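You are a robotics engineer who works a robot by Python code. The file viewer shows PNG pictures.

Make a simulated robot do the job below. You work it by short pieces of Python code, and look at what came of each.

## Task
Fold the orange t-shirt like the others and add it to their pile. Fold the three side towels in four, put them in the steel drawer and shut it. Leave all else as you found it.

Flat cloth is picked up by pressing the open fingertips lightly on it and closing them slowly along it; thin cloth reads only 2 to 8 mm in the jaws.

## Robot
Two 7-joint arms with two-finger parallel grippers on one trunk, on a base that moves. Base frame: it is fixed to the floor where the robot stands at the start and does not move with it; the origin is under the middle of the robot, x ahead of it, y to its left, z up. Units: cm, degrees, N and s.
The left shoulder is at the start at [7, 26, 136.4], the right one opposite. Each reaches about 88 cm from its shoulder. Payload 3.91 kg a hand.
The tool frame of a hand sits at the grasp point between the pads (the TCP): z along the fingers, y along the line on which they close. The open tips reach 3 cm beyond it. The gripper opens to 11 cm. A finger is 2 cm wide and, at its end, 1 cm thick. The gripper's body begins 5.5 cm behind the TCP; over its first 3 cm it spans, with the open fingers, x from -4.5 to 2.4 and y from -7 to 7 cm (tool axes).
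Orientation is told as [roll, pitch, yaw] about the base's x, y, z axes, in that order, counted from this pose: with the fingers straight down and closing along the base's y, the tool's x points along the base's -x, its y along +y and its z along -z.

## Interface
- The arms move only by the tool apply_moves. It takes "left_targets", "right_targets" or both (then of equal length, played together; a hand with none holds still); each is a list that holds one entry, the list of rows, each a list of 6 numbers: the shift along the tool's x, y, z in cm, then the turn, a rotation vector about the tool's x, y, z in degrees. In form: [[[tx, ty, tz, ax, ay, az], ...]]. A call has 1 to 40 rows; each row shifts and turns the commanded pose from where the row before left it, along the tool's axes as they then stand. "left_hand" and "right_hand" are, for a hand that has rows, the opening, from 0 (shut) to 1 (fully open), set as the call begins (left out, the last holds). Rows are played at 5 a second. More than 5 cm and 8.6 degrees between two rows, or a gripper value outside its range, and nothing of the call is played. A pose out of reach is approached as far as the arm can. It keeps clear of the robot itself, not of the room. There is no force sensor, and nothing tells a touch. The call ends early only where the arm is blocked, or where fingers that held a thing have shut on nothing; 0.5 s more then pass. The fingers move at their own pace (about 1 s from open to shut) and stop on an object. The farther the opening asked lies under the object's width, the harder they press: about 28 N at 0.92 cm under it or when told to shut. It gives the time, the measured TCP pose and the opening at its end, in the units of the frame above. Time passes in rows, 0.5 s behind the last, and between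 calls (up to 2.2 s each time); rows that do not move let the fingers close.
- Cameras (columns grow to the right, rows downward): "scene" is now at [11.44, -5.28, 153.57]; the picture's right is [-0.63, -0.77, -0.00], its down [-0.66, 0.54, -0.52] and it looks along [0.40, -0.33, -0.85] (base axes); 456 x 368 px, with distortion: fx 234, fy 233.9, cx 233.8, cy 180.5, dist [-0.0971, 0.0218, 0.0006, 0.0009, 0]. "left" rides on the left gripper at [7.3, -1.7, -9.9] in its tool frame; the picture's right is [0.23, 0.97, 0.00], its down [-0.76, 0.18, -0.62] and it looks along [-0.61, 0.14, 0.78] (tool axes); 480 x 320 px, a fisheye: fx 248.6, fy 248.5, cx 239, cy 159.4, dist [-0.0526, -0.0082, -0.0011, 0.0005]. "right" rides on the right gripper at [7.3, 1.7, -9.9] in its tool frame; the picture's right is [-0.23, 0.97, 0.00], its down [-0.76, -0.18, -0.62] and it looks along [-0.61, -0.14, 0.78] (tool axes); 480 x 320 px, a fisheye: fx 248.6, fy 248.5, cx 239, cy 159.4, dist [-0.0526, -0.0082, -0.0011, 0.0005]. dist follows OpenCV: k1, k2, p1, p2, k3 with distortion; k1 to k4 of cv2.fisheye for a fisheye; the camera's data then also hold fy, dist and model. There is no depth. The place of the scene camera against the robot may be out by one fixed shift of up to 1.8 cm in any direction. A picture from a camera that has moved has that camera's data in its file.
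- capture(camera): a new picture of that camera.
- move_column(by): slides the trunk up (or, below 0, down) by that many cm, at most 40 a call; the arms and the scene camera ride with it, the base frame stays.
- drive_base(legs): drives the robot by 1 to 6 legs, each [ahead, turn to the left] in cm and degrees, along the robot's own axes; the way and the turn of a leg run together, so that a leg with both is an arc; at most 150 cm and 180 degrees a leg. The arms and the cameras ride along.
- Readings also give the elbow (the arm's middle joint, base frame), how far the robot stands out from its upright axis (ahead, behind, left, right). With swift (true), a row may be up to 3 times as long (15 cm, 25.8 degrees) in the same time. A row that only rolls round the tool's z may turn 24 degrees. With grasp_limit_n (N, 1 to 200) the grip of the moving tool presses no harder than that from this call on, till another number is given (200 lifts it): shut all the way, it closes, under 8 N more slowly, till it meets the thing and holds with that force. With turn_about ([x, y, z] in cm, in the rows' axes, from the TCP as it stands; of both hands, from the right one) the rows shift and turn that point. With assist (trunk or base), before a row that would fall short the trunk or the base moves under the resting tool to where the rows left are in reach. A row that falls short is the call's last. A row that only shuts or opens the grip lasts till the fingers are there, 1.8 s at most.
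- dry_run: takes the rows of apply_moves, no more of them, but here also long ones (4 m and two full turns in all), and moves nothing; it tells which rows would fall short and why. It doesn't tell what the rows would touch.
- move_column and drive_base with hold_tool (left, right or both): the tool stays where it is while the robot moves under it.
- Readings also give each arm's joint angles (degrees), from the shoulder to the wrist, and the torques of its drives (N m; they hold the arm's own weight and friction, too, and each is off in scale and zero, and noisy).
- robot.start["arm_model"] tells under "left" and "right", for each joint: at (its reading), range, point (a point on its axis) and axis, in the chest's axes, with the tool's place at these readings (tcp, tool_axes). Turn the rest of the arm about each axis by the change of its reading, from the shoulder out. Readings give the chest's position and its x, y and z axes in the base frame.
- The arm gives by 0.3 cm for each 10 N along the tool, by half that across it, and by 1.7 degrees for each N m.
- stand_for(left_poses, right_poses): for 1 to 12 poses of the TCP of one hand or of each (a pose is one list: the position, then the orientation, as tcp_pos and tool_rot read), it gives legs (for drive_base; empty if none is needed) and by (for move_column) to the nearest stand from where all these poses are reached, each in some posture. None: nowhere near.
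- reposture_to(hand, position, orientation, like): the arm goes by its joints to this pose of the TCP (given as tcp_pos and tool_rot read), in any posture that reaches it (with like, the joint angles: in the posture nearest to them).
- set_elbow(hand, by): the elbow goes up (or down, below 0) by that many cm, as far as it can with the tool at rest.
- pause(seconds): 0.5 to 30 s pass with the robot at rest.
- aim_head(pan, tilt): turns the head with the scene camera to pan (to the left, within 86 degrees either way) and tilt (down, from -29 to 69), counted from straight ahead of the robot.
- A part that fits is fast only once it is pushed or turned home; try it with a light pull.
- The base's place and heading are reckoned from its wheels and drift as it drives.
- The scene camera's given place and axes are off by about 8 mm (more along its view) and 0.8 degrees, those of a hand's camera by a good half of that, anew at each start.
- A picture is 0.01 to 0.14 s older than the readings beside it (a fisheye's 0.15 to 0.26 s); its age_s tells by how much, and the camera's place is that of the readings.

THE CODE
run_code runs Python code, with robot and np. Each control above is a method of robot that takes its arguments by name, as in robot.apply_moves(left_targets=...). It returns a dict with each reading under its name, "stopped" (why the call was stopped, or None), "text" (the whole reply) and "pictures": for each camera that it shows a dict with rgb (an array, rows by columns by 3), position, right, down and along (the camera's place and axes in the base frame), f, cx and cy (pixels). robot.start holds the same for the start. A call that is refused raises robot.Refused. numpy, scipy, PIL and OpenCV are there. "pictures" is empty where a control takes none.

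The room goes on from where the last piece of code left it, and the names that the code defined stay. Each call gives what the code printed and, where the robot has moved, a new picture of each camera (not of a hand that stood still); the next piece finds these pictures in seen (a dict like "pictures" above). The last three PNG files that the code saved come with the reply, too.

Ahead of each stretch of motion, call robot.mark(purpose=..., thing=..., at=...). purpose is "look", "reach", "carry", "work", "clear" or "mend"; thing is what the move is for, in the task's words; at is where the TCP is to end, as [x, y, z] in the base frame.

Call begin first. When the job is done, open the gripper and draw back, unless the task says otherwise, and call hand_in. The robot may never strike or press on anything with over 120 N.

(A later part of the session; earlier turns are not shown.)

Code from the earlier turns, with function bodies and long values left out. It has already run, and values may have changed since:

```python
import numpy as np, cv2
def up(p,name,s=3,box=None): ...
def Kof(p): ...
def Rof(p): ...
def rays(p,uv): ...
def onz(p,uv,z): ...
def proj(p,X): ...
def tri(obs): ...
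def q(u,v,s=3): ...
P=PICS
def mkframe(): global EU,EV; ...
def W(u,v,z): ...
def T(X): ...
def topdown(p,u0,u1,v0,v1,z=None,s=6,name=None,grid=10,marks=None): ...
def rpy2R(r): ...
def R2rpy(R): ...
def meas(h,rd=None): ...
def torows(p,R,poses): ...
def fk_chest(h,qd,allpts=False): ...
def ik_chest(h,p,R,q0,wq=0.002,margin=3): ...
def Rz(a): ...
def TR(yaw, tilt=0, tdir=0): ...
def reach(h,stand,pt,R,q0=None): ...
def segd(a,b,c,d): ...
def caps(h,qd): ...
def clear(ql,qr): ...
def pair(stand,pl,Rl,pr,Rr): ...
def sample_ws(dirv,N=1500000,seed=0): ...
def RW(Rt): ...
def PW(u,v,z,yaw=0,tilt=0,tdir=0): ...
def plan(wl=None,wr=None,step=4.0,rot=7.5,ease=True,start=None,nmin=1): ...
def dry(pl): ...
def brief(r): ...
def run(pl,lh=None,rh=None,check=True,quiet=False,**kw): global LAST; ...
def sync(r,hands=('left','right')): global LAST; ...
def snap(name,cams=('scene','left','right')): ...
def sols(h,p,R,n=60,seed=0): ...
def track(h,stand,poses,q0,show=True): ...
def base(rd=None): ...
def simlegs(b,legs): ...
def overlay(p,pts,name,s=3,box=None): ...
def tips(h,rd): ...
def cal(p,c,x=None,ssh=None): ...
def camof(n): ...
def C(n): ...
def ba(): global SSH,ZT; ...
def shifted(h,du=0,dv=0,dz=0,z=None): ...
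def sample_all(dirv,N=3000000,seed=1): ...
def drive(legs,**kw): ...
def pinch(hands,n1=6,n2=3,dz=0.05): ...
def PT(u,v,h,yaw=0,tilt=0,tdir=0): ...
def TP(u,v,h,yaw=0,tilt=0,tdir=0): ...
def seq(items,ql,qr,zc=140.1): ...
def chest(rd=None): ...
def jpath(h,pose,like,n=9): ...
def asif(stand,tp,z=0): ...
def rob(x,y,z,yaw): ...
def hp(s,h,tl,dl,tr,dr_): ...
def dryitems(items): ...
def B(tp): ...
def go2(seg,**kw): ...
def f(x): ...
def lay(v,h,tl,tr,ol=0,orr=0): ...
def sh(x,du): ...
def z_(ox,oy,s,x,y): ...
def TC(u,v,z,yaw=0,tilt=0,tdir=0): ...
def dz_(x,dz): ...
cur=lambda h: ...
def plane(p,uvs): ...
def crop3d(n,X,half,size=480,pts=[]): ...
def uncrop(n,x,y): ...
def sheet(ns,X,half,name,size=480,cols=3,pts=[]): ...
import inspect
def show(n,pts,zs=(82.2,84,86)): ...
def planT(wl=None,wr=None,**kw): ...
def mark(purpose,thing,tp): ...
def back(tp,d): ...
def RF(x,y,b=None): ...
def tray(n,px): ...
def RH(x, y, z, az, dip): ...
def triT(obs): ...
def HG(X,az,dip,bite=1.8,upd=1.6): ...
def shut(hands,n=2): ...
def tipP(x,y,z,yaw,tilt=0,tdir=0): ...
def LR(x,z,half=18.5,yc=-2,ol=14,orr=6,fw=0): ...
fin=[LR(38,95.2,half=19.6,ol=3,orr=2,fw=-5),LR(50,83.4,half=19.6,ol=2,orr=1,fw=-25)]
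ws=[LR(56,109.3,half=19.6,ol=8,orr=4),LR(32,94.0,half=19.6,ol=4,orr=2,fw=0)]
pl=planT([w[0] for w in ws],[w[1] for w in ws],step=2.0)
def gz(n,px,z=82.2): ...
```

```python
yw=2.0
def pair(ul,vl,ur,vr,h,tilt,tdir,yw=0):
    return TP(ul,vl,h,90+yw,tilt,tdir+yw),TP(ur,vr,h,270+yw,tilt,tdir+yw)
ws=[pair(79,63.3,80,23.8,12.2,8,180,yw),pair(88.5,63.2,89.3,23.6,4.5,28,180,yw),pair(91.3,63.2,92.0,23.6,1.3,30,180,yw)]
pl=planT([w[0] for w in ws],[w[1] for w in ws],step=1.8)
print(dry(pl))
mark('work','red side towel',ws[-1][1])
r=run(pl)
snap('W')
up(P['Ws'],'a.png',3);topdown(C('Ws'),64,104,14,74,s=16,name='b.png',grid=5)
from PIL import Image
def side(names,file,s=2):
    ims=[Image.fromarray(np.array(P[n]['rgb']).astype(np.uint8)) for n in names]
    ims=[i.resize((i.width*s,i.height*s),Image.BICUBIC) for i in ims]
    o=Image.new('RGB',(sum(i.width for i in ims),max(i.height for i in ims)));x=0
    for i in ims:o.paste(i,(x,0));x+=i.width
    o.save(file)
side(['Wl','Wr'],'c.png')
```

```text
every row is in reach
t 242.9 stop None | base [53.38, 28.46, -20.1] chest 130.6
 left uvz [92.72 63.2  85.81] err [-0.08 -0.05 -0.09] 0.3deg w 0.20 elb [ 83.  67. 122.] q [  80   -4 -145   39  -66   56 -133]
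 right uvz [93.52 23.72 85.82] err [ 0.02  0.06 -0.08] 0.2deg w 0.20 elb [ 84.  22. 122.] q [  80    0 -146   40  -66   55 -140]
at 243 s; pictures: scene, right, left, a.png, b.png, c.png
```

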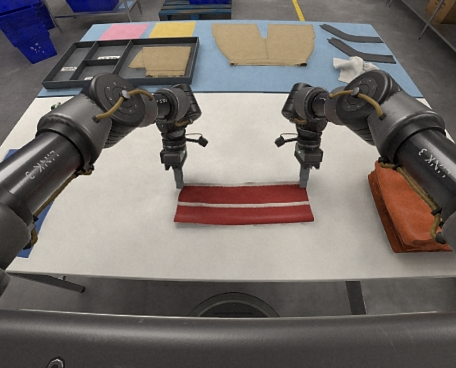

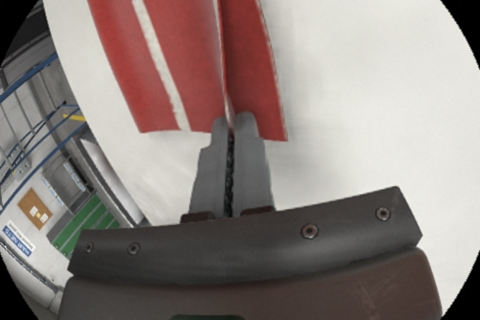

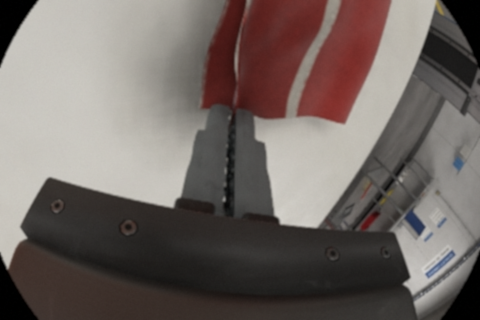

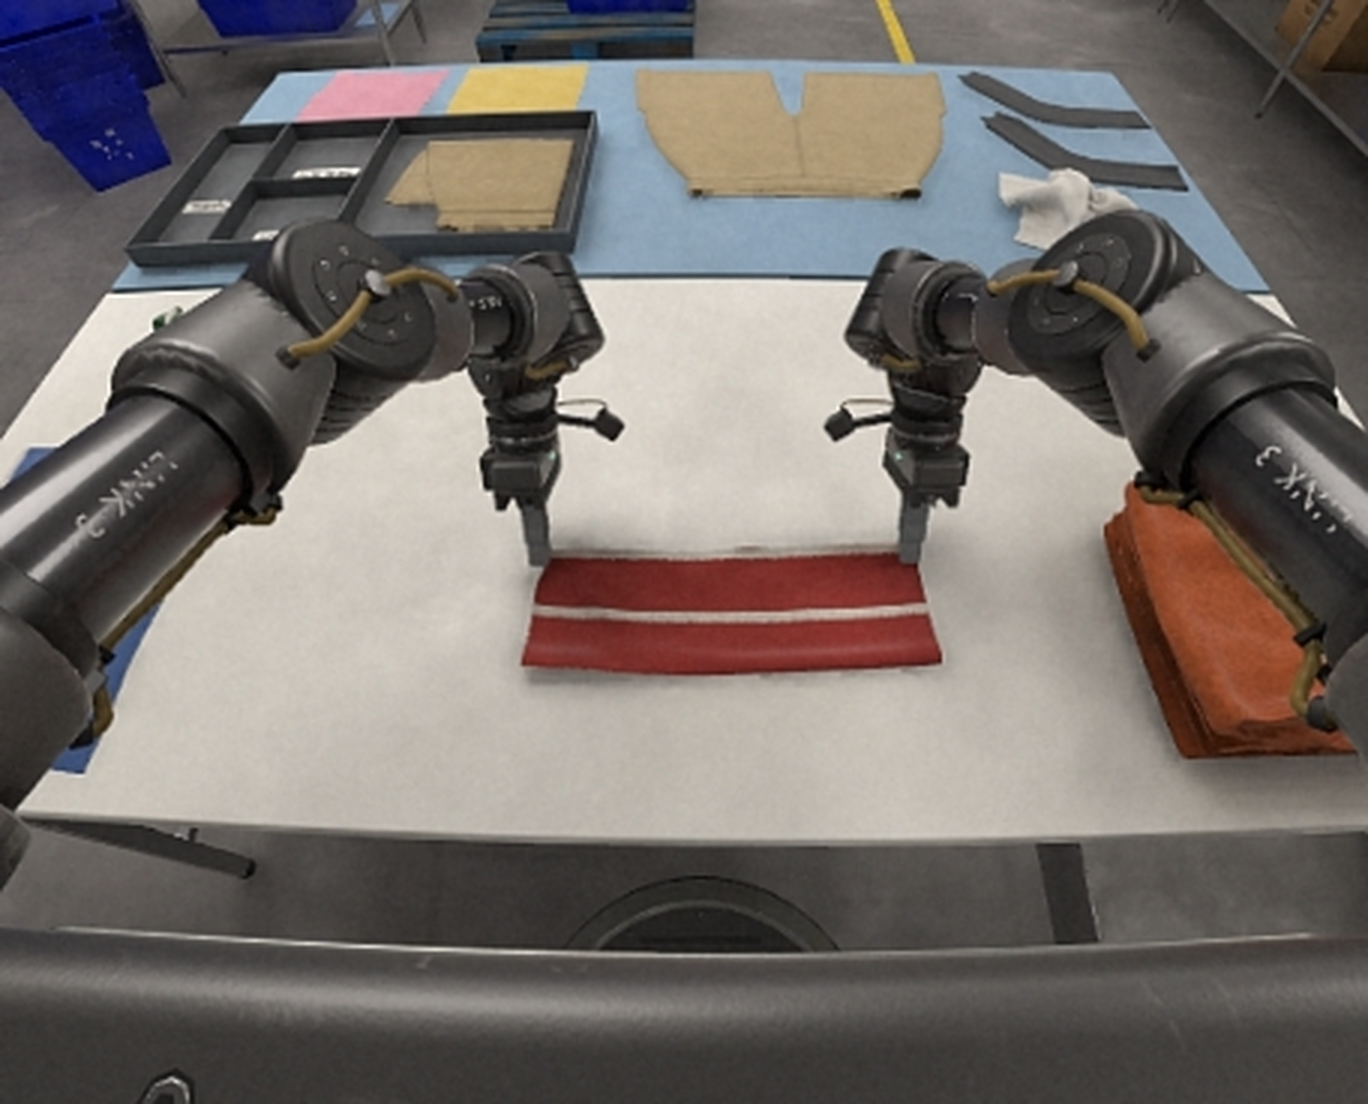

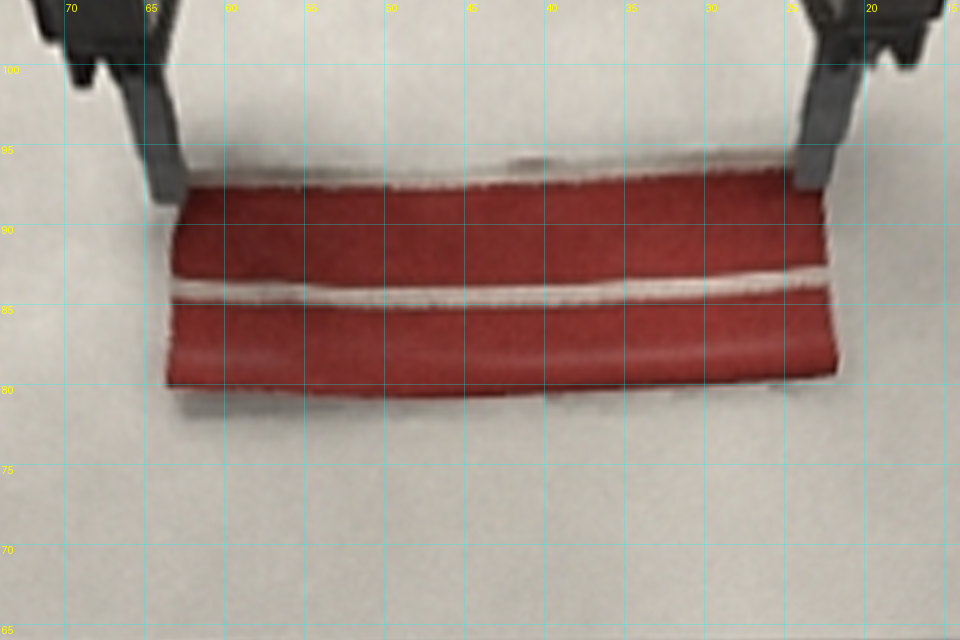

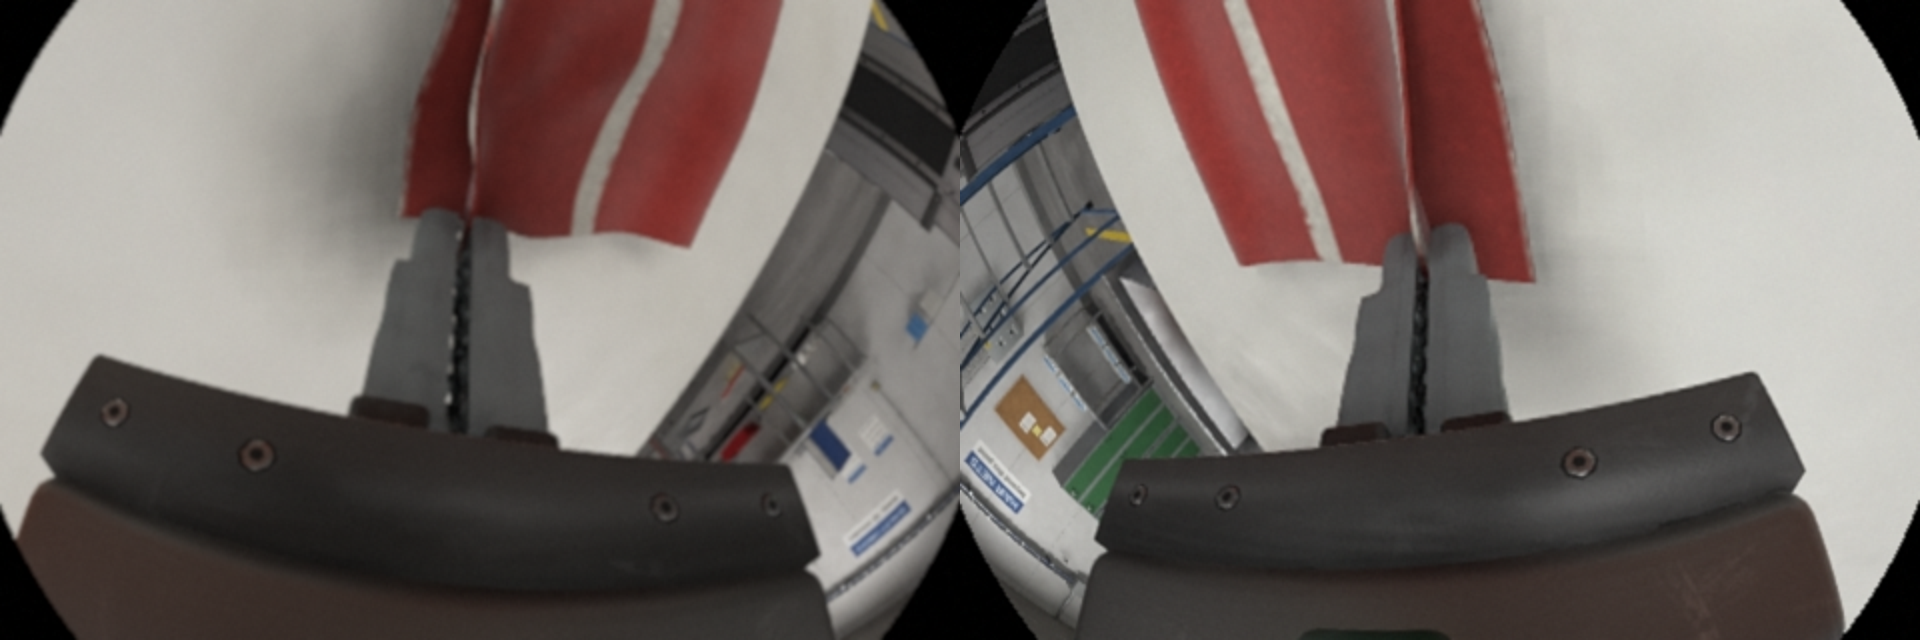

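```python
def duo(uc,vc,h,half,ang,lean,fw=0):
    # left hand at centre+half*(cos ang, sin ang); cameras outward; fingers lean inward by 'lean'
    a=np.radians(ang);e=np.array([np.cos(a),np.sin(a)]);n=np.array([-np.sin(a),np.cos(a)])
    out=[]
    for s,yaw in ((1,180+ang),(-1,ang)):
        t=-s*lean*e+fw*n
        out.append(TP(uc+s*half*e[0],vc+s*half*e[1],h,yaw,np.linalg.norm(t),np.degrees(np.arctan2(t[1],t[0]))))
    return tuple(out)
l0,r0=cur('left'),cur('right')
lu=(back(l0,6)[0]+np.array([0,3,0]),l0[1]);ru=(back(r0,6)[0]+np.array([0,-3,0]),r0[1])
for half,lean in [(4.5,8),(4.5,14),(4.5,20)]:
    d0=duo(87,42.9,8,half+3,2,lean);d1=duo(87,42.9,0.3,half,2,lean);d2=duo(87,44,24,half,90,lean)
    print(half,lean,dry(planT([lu,d0[0],d1[0],d2[0]],[ru,d0[1],d1[1],d2[1]],step=8,rot=15,ease=False))[:700]);print()
```

```text
4.5 8 left hand would fall short: row 1, 2, 29, 30, 31, 32 (row 1: joint 3 at its end (1 is at the shoulder); short by 1.2 cm and 0.0 degrees; another posture of the arm reaches the last pose; with assist the robot looks for a place from which the rows are in reach)
right hand would fall short: row 1, 2, 22, 23, 24, 25, 26, 27, 28, 29, 30, 31, 32, 33 (row 1: joint 3 at its end (1 is at the shoulder); short by 2.2 cm and 0.0 degrees; another posture of the arm reaches the last pose; with assist the robot looks for a place from which the rows are in reach)

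4.5 14 left hand would fall short: row 1 (row 1: joint 3 at its end (1 is at the shoulder); short by 2.0 cm and 0.0 degrees; another posture of the arm reaches the last pose; with assist the robot looks for a place from which the rows are in reach)
right hand would fall short: row 1, 2, 23, 24, 25, 26, 27, 28, 29, 30, 31, 32, 33 (row 1: joint 3 at its end (1 is at the shoulder); short by 2.9 cm and 0.0 degrees; another posture of the arm reaches the last pose; with assist the robot looks for a place from which the rows are in reach)

4.5 20 left hand would fall short: row 1, 2, 13 (row 1: joint 3 at its end (1 is at the shoulder); short by 1.1 cm and 0.0 degrees; another posture of the arm reaches the last pose; with assist the robot looks for a place from which the rows are in reach)
right hand would fall short: row 1, 2, 24, 25, 26, 27, 28, 29, 30, 31, 32, 33, 34 (row 1: joint 3 at its end (1 is at the shoulder); short by 2.2 cm and 0.0 degrees; another posture of the arm reaches the last pose; with assist the robot looks for a place from which the rows are in reach)
at 243 s; pictures: scene
```

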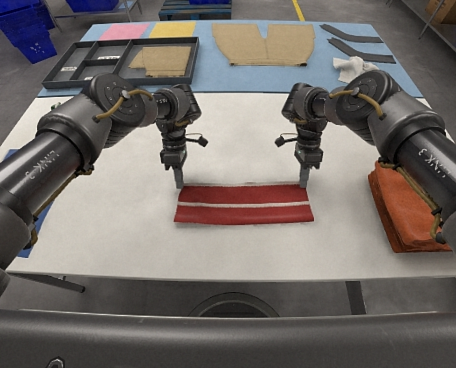

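```python
def duo(uc,vc,h,half,ang,ll,lr,fw=0,yl=180,yr=180):
    # left hand at centre+half*(cos ang, sin ang); fingers lean towards each other by ll, lr
    a=np.radians(ang);e=np.array([np.cos(a),np.sin(a)]);n=np.array([-np.sin(a),np.cos(a)])
    out=[]
    for s,yaw,ln in ((1,yl+ang,ll),(-1,yr+ang,lr)):
        t=-s*ln*e+fw*n
        out.append(TP(uc+s*half*e[0],vc+s*half*e[1],h,yaw,np.linalg.norm(t),np.degrees(np.arctan2(t[1],t[0]))))
    return tuple(out)
rel=pair(92.3,66,93,21,5,18,180,2)
for half,ll,lr in [(4.5,0,0),(4.5,10,15),(4.5,15,20),(4.5,20,25)]:
    d0=duo(87,42.9,6,half+2,2,ll,lr);d1=duo(87,42.9,0.3,half,2,ll,lr);d2=duo(87,44,24,half,90,ll,lr);d3=duo(72,44,2,half,90,ll,lr)
    pl=planT([rel[0],d0[0],d1[0],d2[0],d3[0]],[rel[1],d0[1],d1[1],d2[1],d3[1]],step=8,rot=15,ease=False)
    print(half,ll,lr,dry(pl)[:900]);print()
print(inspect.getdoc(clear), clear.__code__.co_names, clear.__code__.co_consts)
```

```text
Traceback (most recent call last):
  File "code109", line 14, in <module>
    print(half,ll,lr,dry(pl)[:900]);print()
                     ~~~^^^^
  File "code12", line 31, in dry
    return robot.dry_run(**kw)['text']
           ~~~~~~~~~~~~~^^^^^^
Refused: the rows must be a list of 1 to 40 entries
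at 243 s; pictures: none, as the robot has not moved
```

```python
def dryW(wl=None,wr=None):
    return dry(planT(wl,wr,step=60,rot=100,ease=False))
for half,ll,lr in [(4.5,0,0),(4.5,10,15),(4.5,15,20),(4.5,20,25)]:
    d0=duo(87,42.9,6,half+2,2,ll,lr);d1=duo(87,42.9,0.3,half,2,ll,lr);d2=duo(87,44,24,half,90,ll,lr);d3=duo(74,44,2,half,90,ll,lr)
    print(half,ll,lr,dryW([rel[0],d0[0],d1[0],d2[0],d3[0]],[rel[1],d0[1],d1[1],d2[1],d3[1]])[:900]);print()
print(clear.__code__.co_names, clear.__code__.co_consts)
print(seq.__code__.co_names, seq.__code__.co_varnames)
```

```text
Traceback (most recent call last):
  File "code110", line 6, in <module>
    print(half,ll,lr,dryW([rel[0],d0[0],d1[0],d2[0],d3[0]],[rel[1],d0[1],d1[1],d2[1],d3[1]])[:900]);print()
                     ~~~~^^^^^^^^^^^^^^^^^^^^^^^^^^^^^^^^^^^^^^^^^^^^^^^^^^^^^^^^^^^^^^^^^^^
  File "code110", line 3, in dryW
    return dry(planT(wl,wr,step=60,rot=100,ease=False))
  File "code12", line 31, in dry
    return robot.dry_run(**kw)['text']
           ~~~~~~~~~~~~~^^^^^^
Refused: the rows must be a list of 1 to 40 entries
at 243 s; pictures: none, as the robot has not moved
```

```python
from scipy.spatial.transform import Rotation as Rot
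def longrows(h,tps):
    p,R=cur(h);rows=[]
    for (p2,R2) in tps:
        rows.append([float(x) for x in list(R.T@(p2-p))+list(np.degrees(Rot.from_matrix(R.T@R2).as_rotvec()))]);p,R=p2,R2
    return rows
def dryW(wl=None,wr=None):
    kw={}
    if wl: kw['left_targets']=[longrows('left',wl)]
    if wr: kw['right_targets']=[longrows('right',wr)]
    return robot.dry_run(**kw)['text']
for half,ll,lr in [(4.5,0,0),(4.5,10,15),(4.5,15,20),(4.5,20,25)]:
    d0=duo(87,42.9,6,half+2,2,ll,lr);d1=duo(87,42.9,0.3,half,2,ll,lr);d2=duo(87,44,24,half,90,ll,lr);d3=duo(74,44,2,half,90,ll,lr)
    print(half,ll,lr,dryW([rel[0],d0[0],d1[0],d2[0],d3[0]],[rel[1],d0[1],d1[1],d2[1],d3[1]])[:900]);print()
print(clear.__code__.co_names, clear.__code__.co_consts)
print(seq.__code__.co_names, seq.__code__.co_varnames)
```

```text
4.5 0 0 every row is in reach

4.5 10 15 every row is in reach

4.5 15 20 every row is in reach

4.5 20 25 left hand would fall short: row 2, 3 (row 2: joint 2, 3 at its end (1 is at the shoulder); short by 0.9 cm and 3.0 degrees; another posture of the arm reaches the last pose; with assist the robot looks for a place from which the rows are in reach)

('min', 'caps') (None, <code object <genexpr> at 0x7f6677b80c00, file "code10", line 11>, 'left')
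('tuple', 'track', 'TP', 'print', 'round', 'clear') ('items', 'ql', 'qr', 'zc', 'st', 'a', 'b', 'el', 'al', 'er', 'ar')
at 243 s; pictures: scene
```

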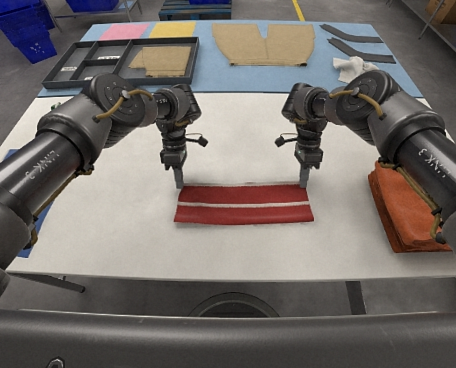

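```python
def handpts(h,tp):
    # rough surface points of gripper, camera and wrist (tool axes)
    pts=[]
    def box(x0,x1,y0,y1,z0,z1,n=5):
        for x in np.linspace(x0,x1,n):
            for y in np.linspace(y0,y1,n+2):
                for z in np.linspace(z0,z1,n): pts.append((x,y,z))
    box(-1,1,-3.5,3.5,-5.5,3); box(-4.7,2.6,-7,7,-12,-5.5,6)
    s=-1.7 if h=='left' else 1.7
    box(6.5,10.2,s-1.8,s+1.8,-13,-9,4); box(3,9,s-1,s+1,-16,-12,4)
    for z in np.linspace(-12,-30,8):
        rr=4.5 if z>-20 else 7.5
        for a in np.linspace(0,2*np.pi,14): pts.append((rr*np.cos(a),rr*np.sin(a),z))
    return tp[0]+np.array(pts)@tp[1].T
from scipy.spatial import cKDTree
def gap(pr):
    return float(cKDTree(handpts('left',pr[0])).query(handpts('right',pr[1]))[0].min())
def duo(uc,vc,h,half,ang,ll,lr,fw=0,yl=180,yr=180):
    a=np.radians(ang);e=np.array([np.cos(a),np.sin(a)]);n=np.array([-np.sin(a),np.cos(a)])
    out=[]
    for s,yaw,ln in ((1,yl+ang,ll),(-1,yr+ang,lr)):
        t=-s*ln*e+fw*n
        out.append(TP(uc+s*half*e[0],vc+s*half*e[1],h,yaw,np.linalg.norm(t),np.degrees(np.arctan2(t[1],t[0]))))
    return tuple(out)
for half,lf,ln in [(4.2,15,18),(4.2,18,18),(4.2,20,20),(4.2,14,22)]:
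    A_=[duo(87,42.9,6,half+1,2,lf,ln),duo(87,42.9,0.3,half,2,lf,ln),duo(87,44,24,half,90,lf,ln),duo(74,44,2,half,90,lf,ln,fw=-20)]
    B_=[duo(87,42.9,6,half+1,182,ln,lf,yl=0,yr=0),duo(87,42.9,0.3,half,182,ln,lf,yl=0,yr=0),duo(87,44,24,half,90,ln,lf,yl=0,yr=0),duo(74,44,2,half,90,ln,lf,fw=-20,yl=0,yr=0)]
    for nm,S in (('Lfar',A_),('Rfar',B_)):
        print(nm,half,lf,ln,'gap',round(gap(S[1]),1),dryW([rel[0]]+[s[0] for s in S],[rel[1]]+[s[1] for s in S])[:300])
```

```text
Lfar 4.2 15 18 gap 1.4 every row is in reach
Rfar 4.2 15 18 gap 1.4 every row is in reach
Lfar 4.2 18 18 gap 2.2 every row is in reach
Rfar 4.2 18 18 gap 2.2 every row is in reach
Lfar 4.2 20 20 gap 3.1 left hand would fall short: row 3 (row 3: joint 2, 3 at its end (1 is at the shoulder); short by 1.0 cm and 0.0 degrees; another posture of the arm reaches the last pose; with assist the robot looks for a place from which the rows are in reach)
Rfar 4.2 20 20 gap 3.1 every row is in reach
Lfar 4.2 14 22 gap 2.3 every row is in reach
Rfar 4.2 14 22 gap 2.3 every row is in reach
at 243 s; pictures: scene
```

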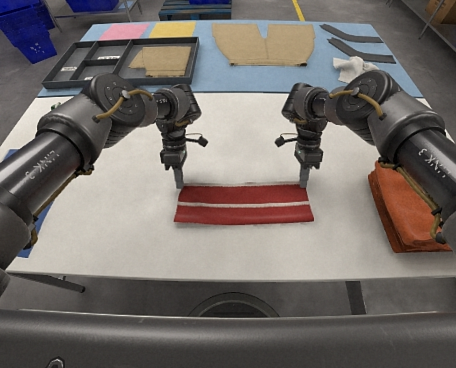

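```python
rel=pair(93.2,65.2,94,21.8,4.6,24,180,2)
mark('clear','red side towel',rel[1])
r=run(planT([cur('left'),rel[0]],[cur('right'),rel[1]],step=1.6),lh=1.6,rh=1.6)
def interp(a,b,t):
    return (a[0]*(1-t)+b[0]*t, a[1]@Rot.from_rotvec(t*Rot.from_matrix(a[1].T@b[1]).as_rotvec()).as_matrix())
def pathgap(ws,n=8):
    return round(min(gap((interp(a[0],b[0],t),interp(a[1],b[1],t))) for a,b in zip(ws[:-1],ws[1:]) for t in np.linspace(0,1,n)),1)
pre=duo(87,42.9,5,4.8,182,20,20,yl=0,yr=0)
mid=(TP(84,51,8,165,14,0),TP(92,35,8,200,20,180))
print(pathgap([rel,mid,pre]))
snap('X')
topdown(C('Xs'),64,104,14,74,s=16,name='b.png',grid=5);side(['Xl','Xr'],'c.png')
```

```text
t 244.4 stop None | base [53.38, 28.46, -20.1] chest 130.6
 left uvz [94.38 65.24 89.28] err [-0.03 -0.   -0.06] 0.4deg w 1.60 elb [ 84.  72. 126.] q [  86    4 -134   51  -68   42 -131]
 right uvz [95.25 21.9  89.23] err [ 0.03  0.06 -0.11] 0.2deg w 1.60 elb [ 85.  17. 126.] q [  86    8 -137   51  -68   42 -138]
1.8
at 244 s; pictures: scene, right, left, b.png, c.png
```

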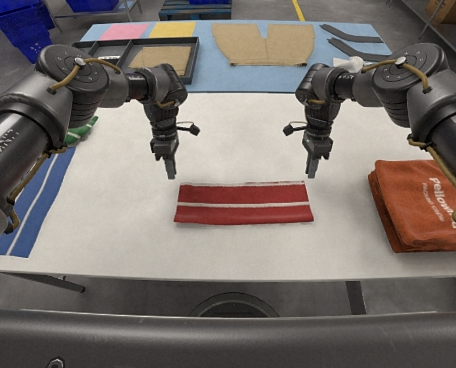

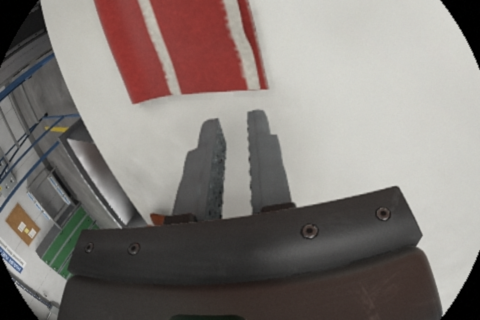

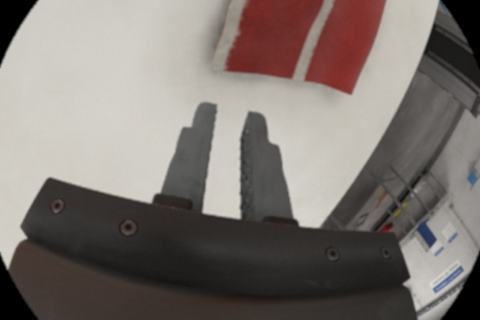

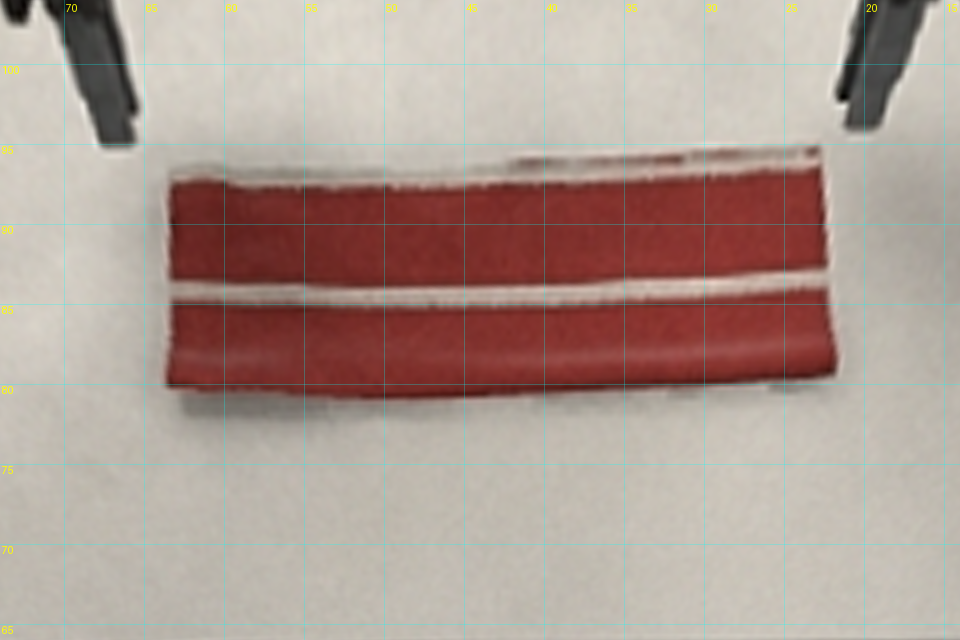

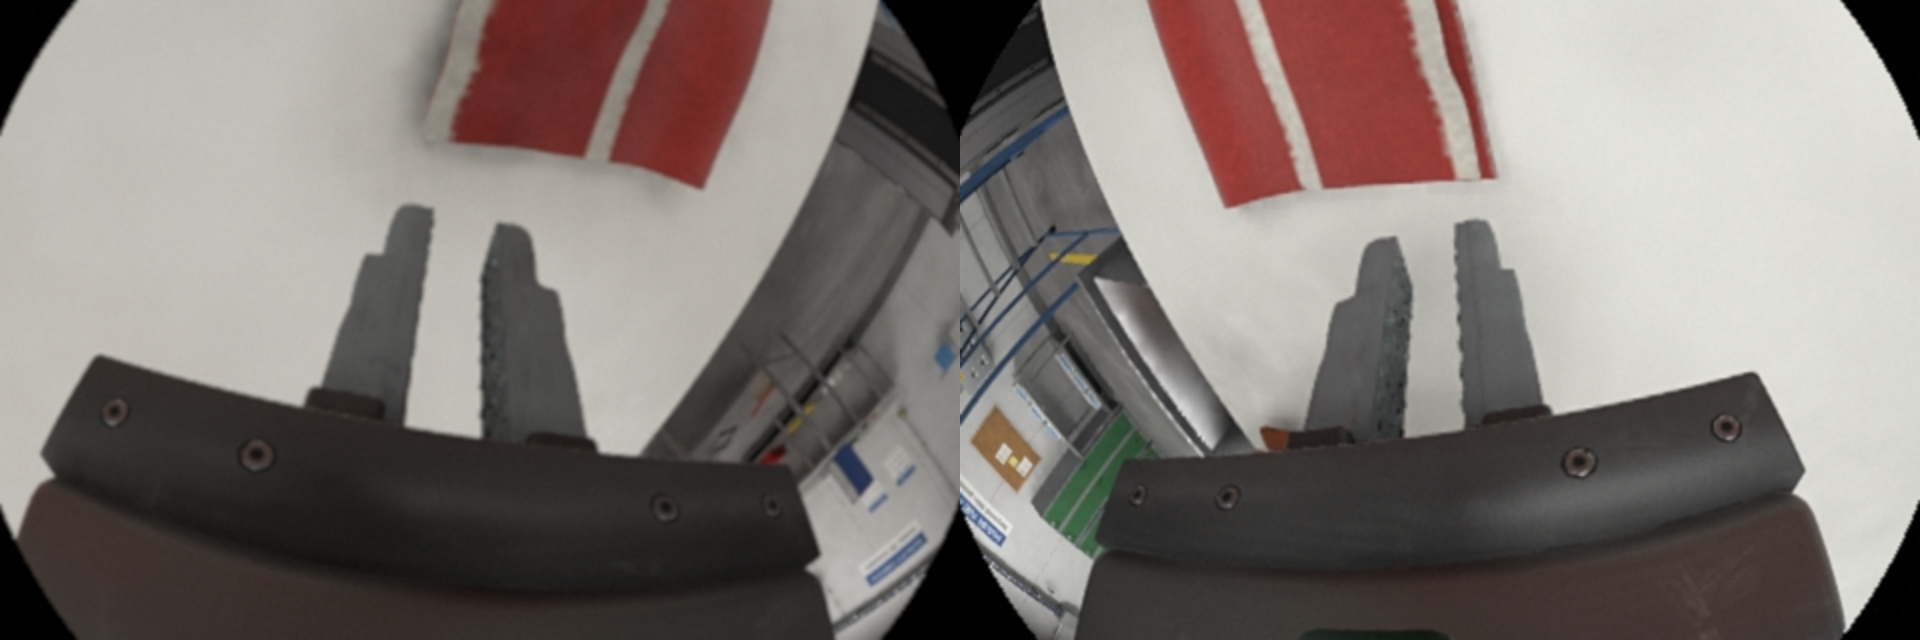

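```python
print(gz('Xl',(211,70.5),82.5).round(1),gz('Xl',(352,94),83).round(1),gz('Xr',(268.5,89),82.2).round(1),gz('Xr',(134,104),83).round(1))
pre=duo(87,42.95,4,4.7,182,20,20,yl=0,yr=0)
mid=(TP(82.5,52,7,168,19,0),TP(93,35,7,196,21,180))
print(pathgap([rel,mid,pre]))
pl=planT([mid[0],pre[0]],[mid[1],pre[1]],step=3,rot=7.5)
mark('reach','red side towel',pre[1])
r=run(pl,lh=4.4,rh=4.4)
snap('Y')
up(P['Ys'],'a.png',3);topdown(C('Yr'),74,100,30,56,s=30,name='b.png',grid=2,z=82.5);side(['Yl','Yr'],'c.png')
```

```text
[93.2 63.8 82.5] [78.6 63.7 83. ] [94.6 22.5 82.2] [80.7 21.7 83. ]
3.6
t 248.3 stop None | base [53.38, 28.46, -20.1] chest 130.5
 left uvz [81.25 42.65 88.79] err [-0.03 -0.1  -0.03] 0.1deg w 4.39 elb [ 82.  60. 125.] q [  84  -14 -120  100  -72  -28   27]
 right uvz [92.82 43.25 88.78] err [ 0.1   0.1  -0.04] 0.3deg w 4.39 elb [ 82.  32. 123.] q [  82  -14 -126   39  -73   37  -36]
at 248 s; pictures: scene, right, left, a.png, b.png, c.png
```

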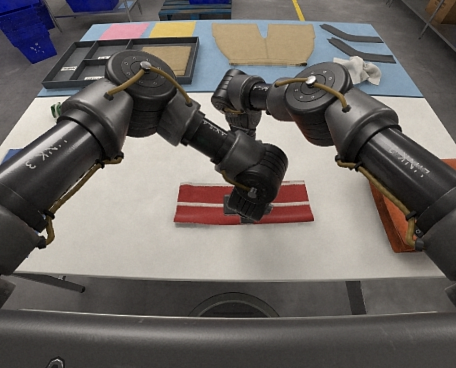

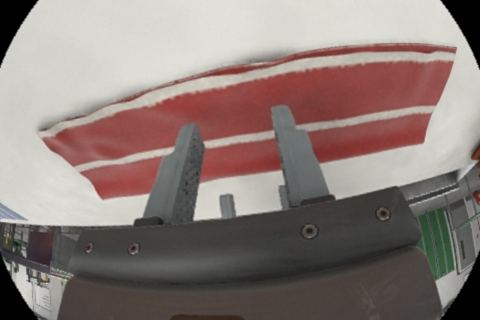

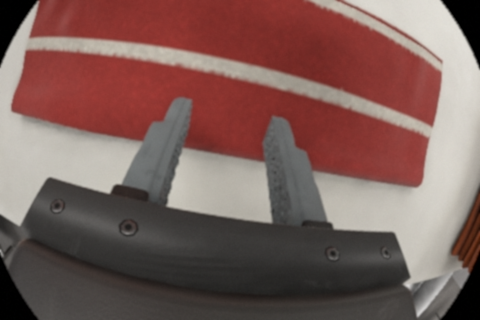

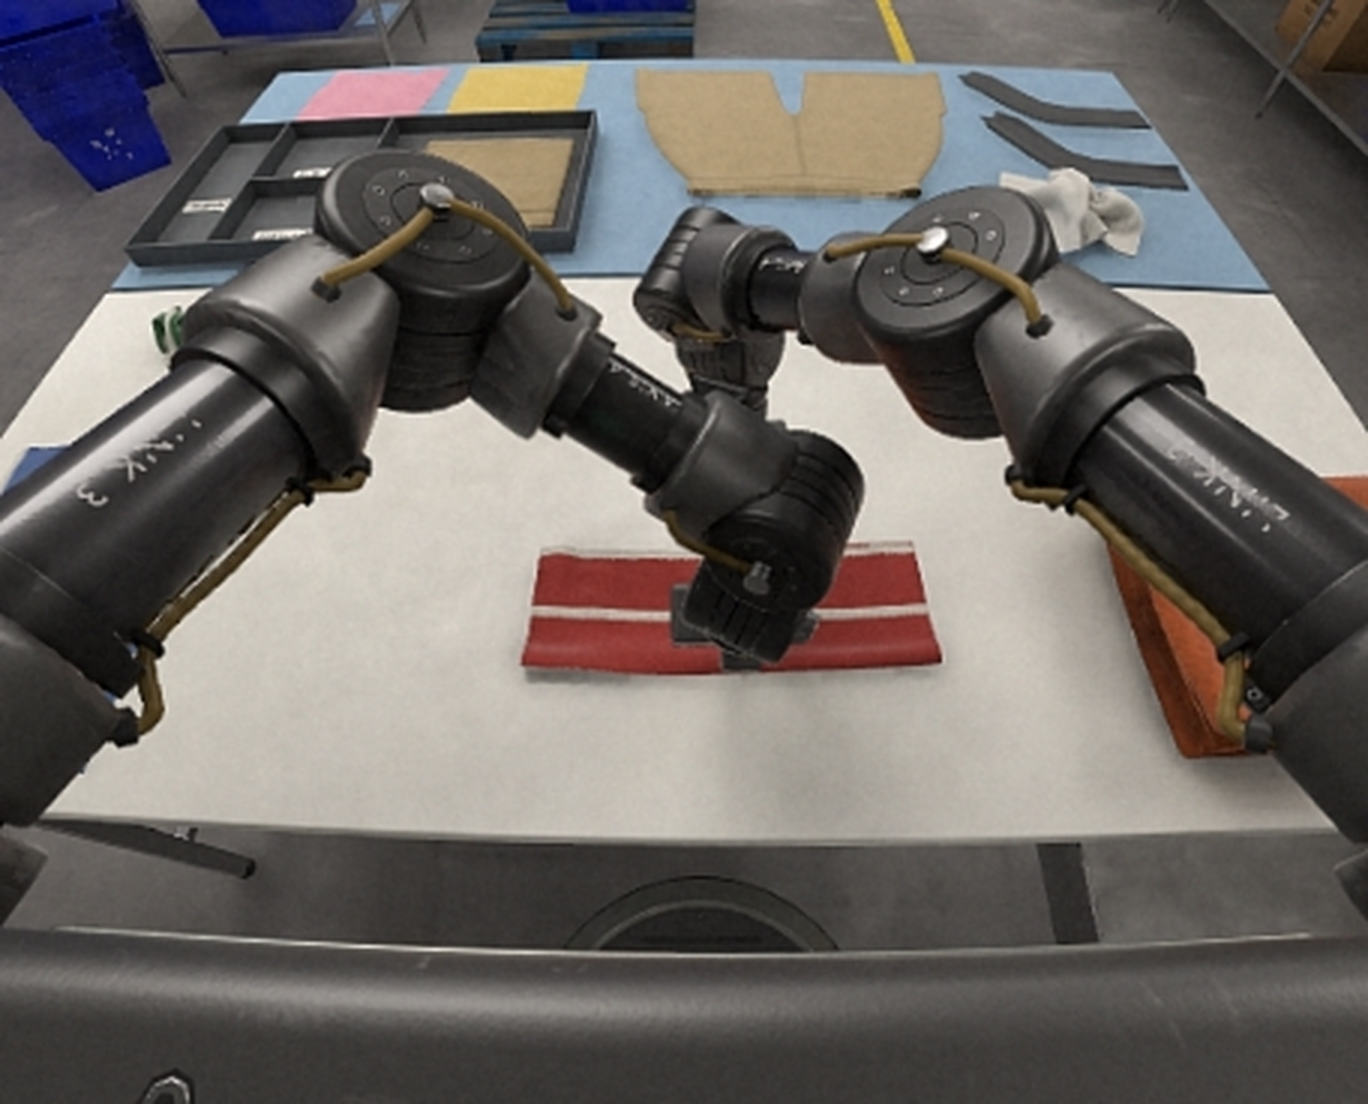

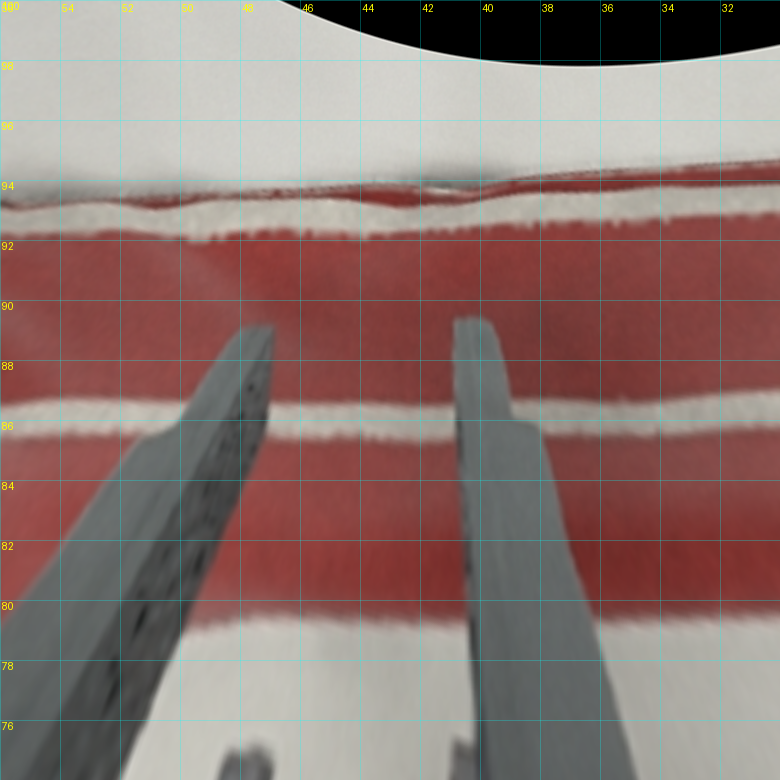

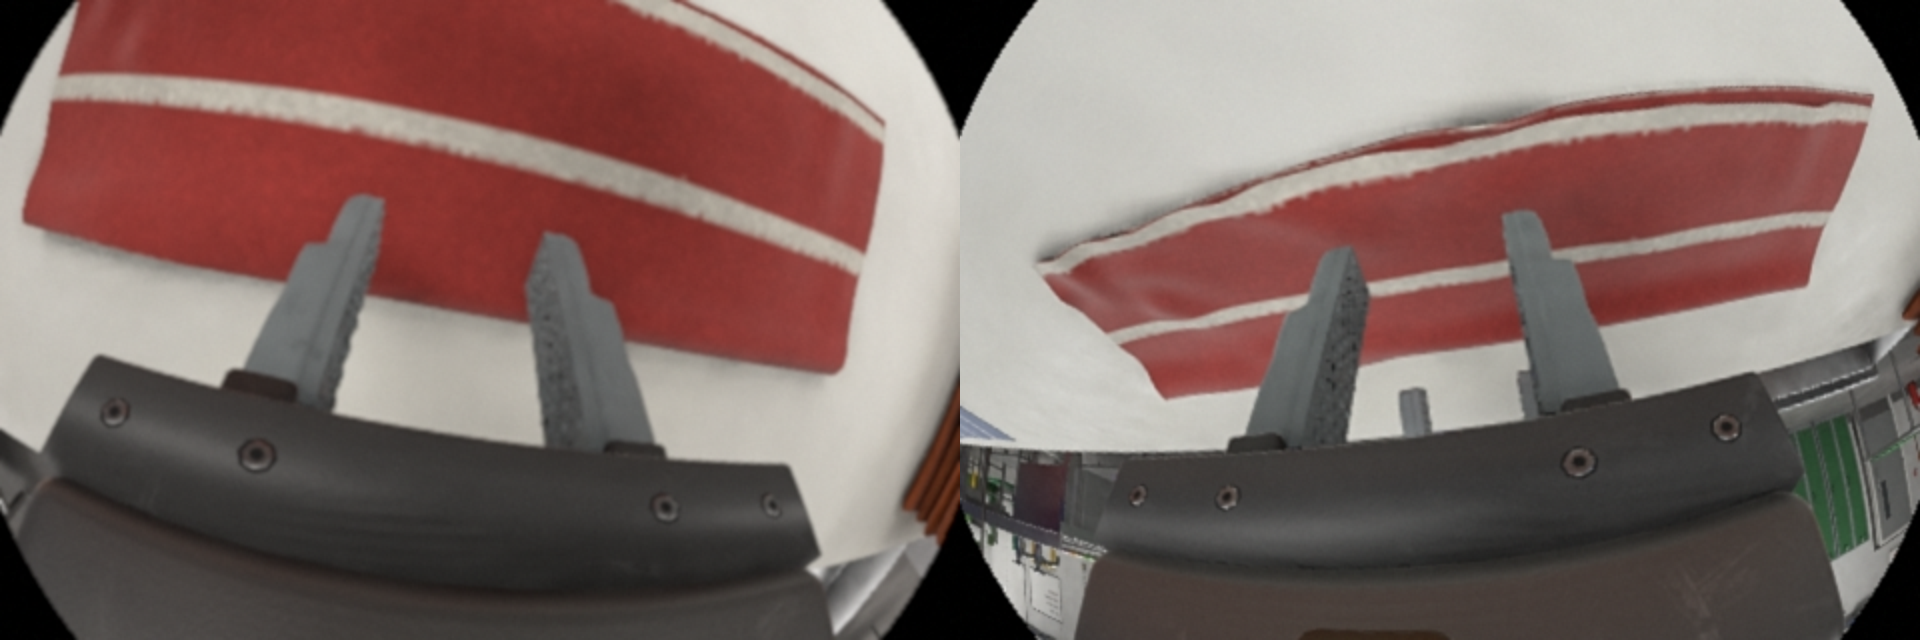

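```python
g=duo(87.1,42.9,0.5,4.15,182,20,20,yl=0,yr=0)
print(gap(g))
mark('reach','red side towel',g[1])
r=run(planT([g[0]],[g[1]],step=1.5),lh=4.4,rh=4.4)
snap('Z',['left','right'])
r=pinch(['left','right'])
snap('a1')
side(['Zl','Zr'],'a.png');side(['a1l','a1r'],'b.png');up(P['a1s'],'c.png',3)
```

```text
3.0502761911888427
t 249.4 stop None | base [53.38, 28.46, -20.1] chest 130.5
 left uvz [81.82 42.71 85.38] err [-0.11 -0.01  0.06] 0.2deg w 4.39 elb [ 82.  61. 123.] q [  80  -14 -123   94  -68  -31   22]
 right uvz [92.33 43.17 85.42] err [0.05 0.09 0.1 ] 0.3deg w 4.39 elb [ 81.  33. 121.] q [  77  -16 -131   34  -70   39  -37]
t 253.5 stop None | base [53.38, 28.46, -20.1] chest 130.5
 left uvz [81.89 42.63 85.38] err [-0.04 -0.09  0.06] 0.3deg w 0.24 elb [ 82.  61. 123.] q [  80  -13 -122   94  -68  -30   21]
 right uvz [92.35 43.14 85.41] err [0.08 0.06 0.09] 0.1deg w 0.27 elb [ 81.  33. 121.] q [  77  -16 -131   34  -70   39  -37]
t 254.2 stop None | base [53.38, 28.46, -20.1] chest 130.5
 left uvz [81.89 42.63 85.38] err [-0.04 -0.09  0.01] 0.3deg w 0.24 elb [ 82.  61. 123.] q [  80  -13 -122   94  -68  -30   21]
 right uvz [92.35 43.14 85.41] err [0.08 0.06 0.04] 0.1deg w 0.27 elb [ 81.  33. 121.] q [  77  -16 -131   34  -70   39  -37]
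at 254 s; pictures: scene, right, left, a.png, b.png, c.png
```

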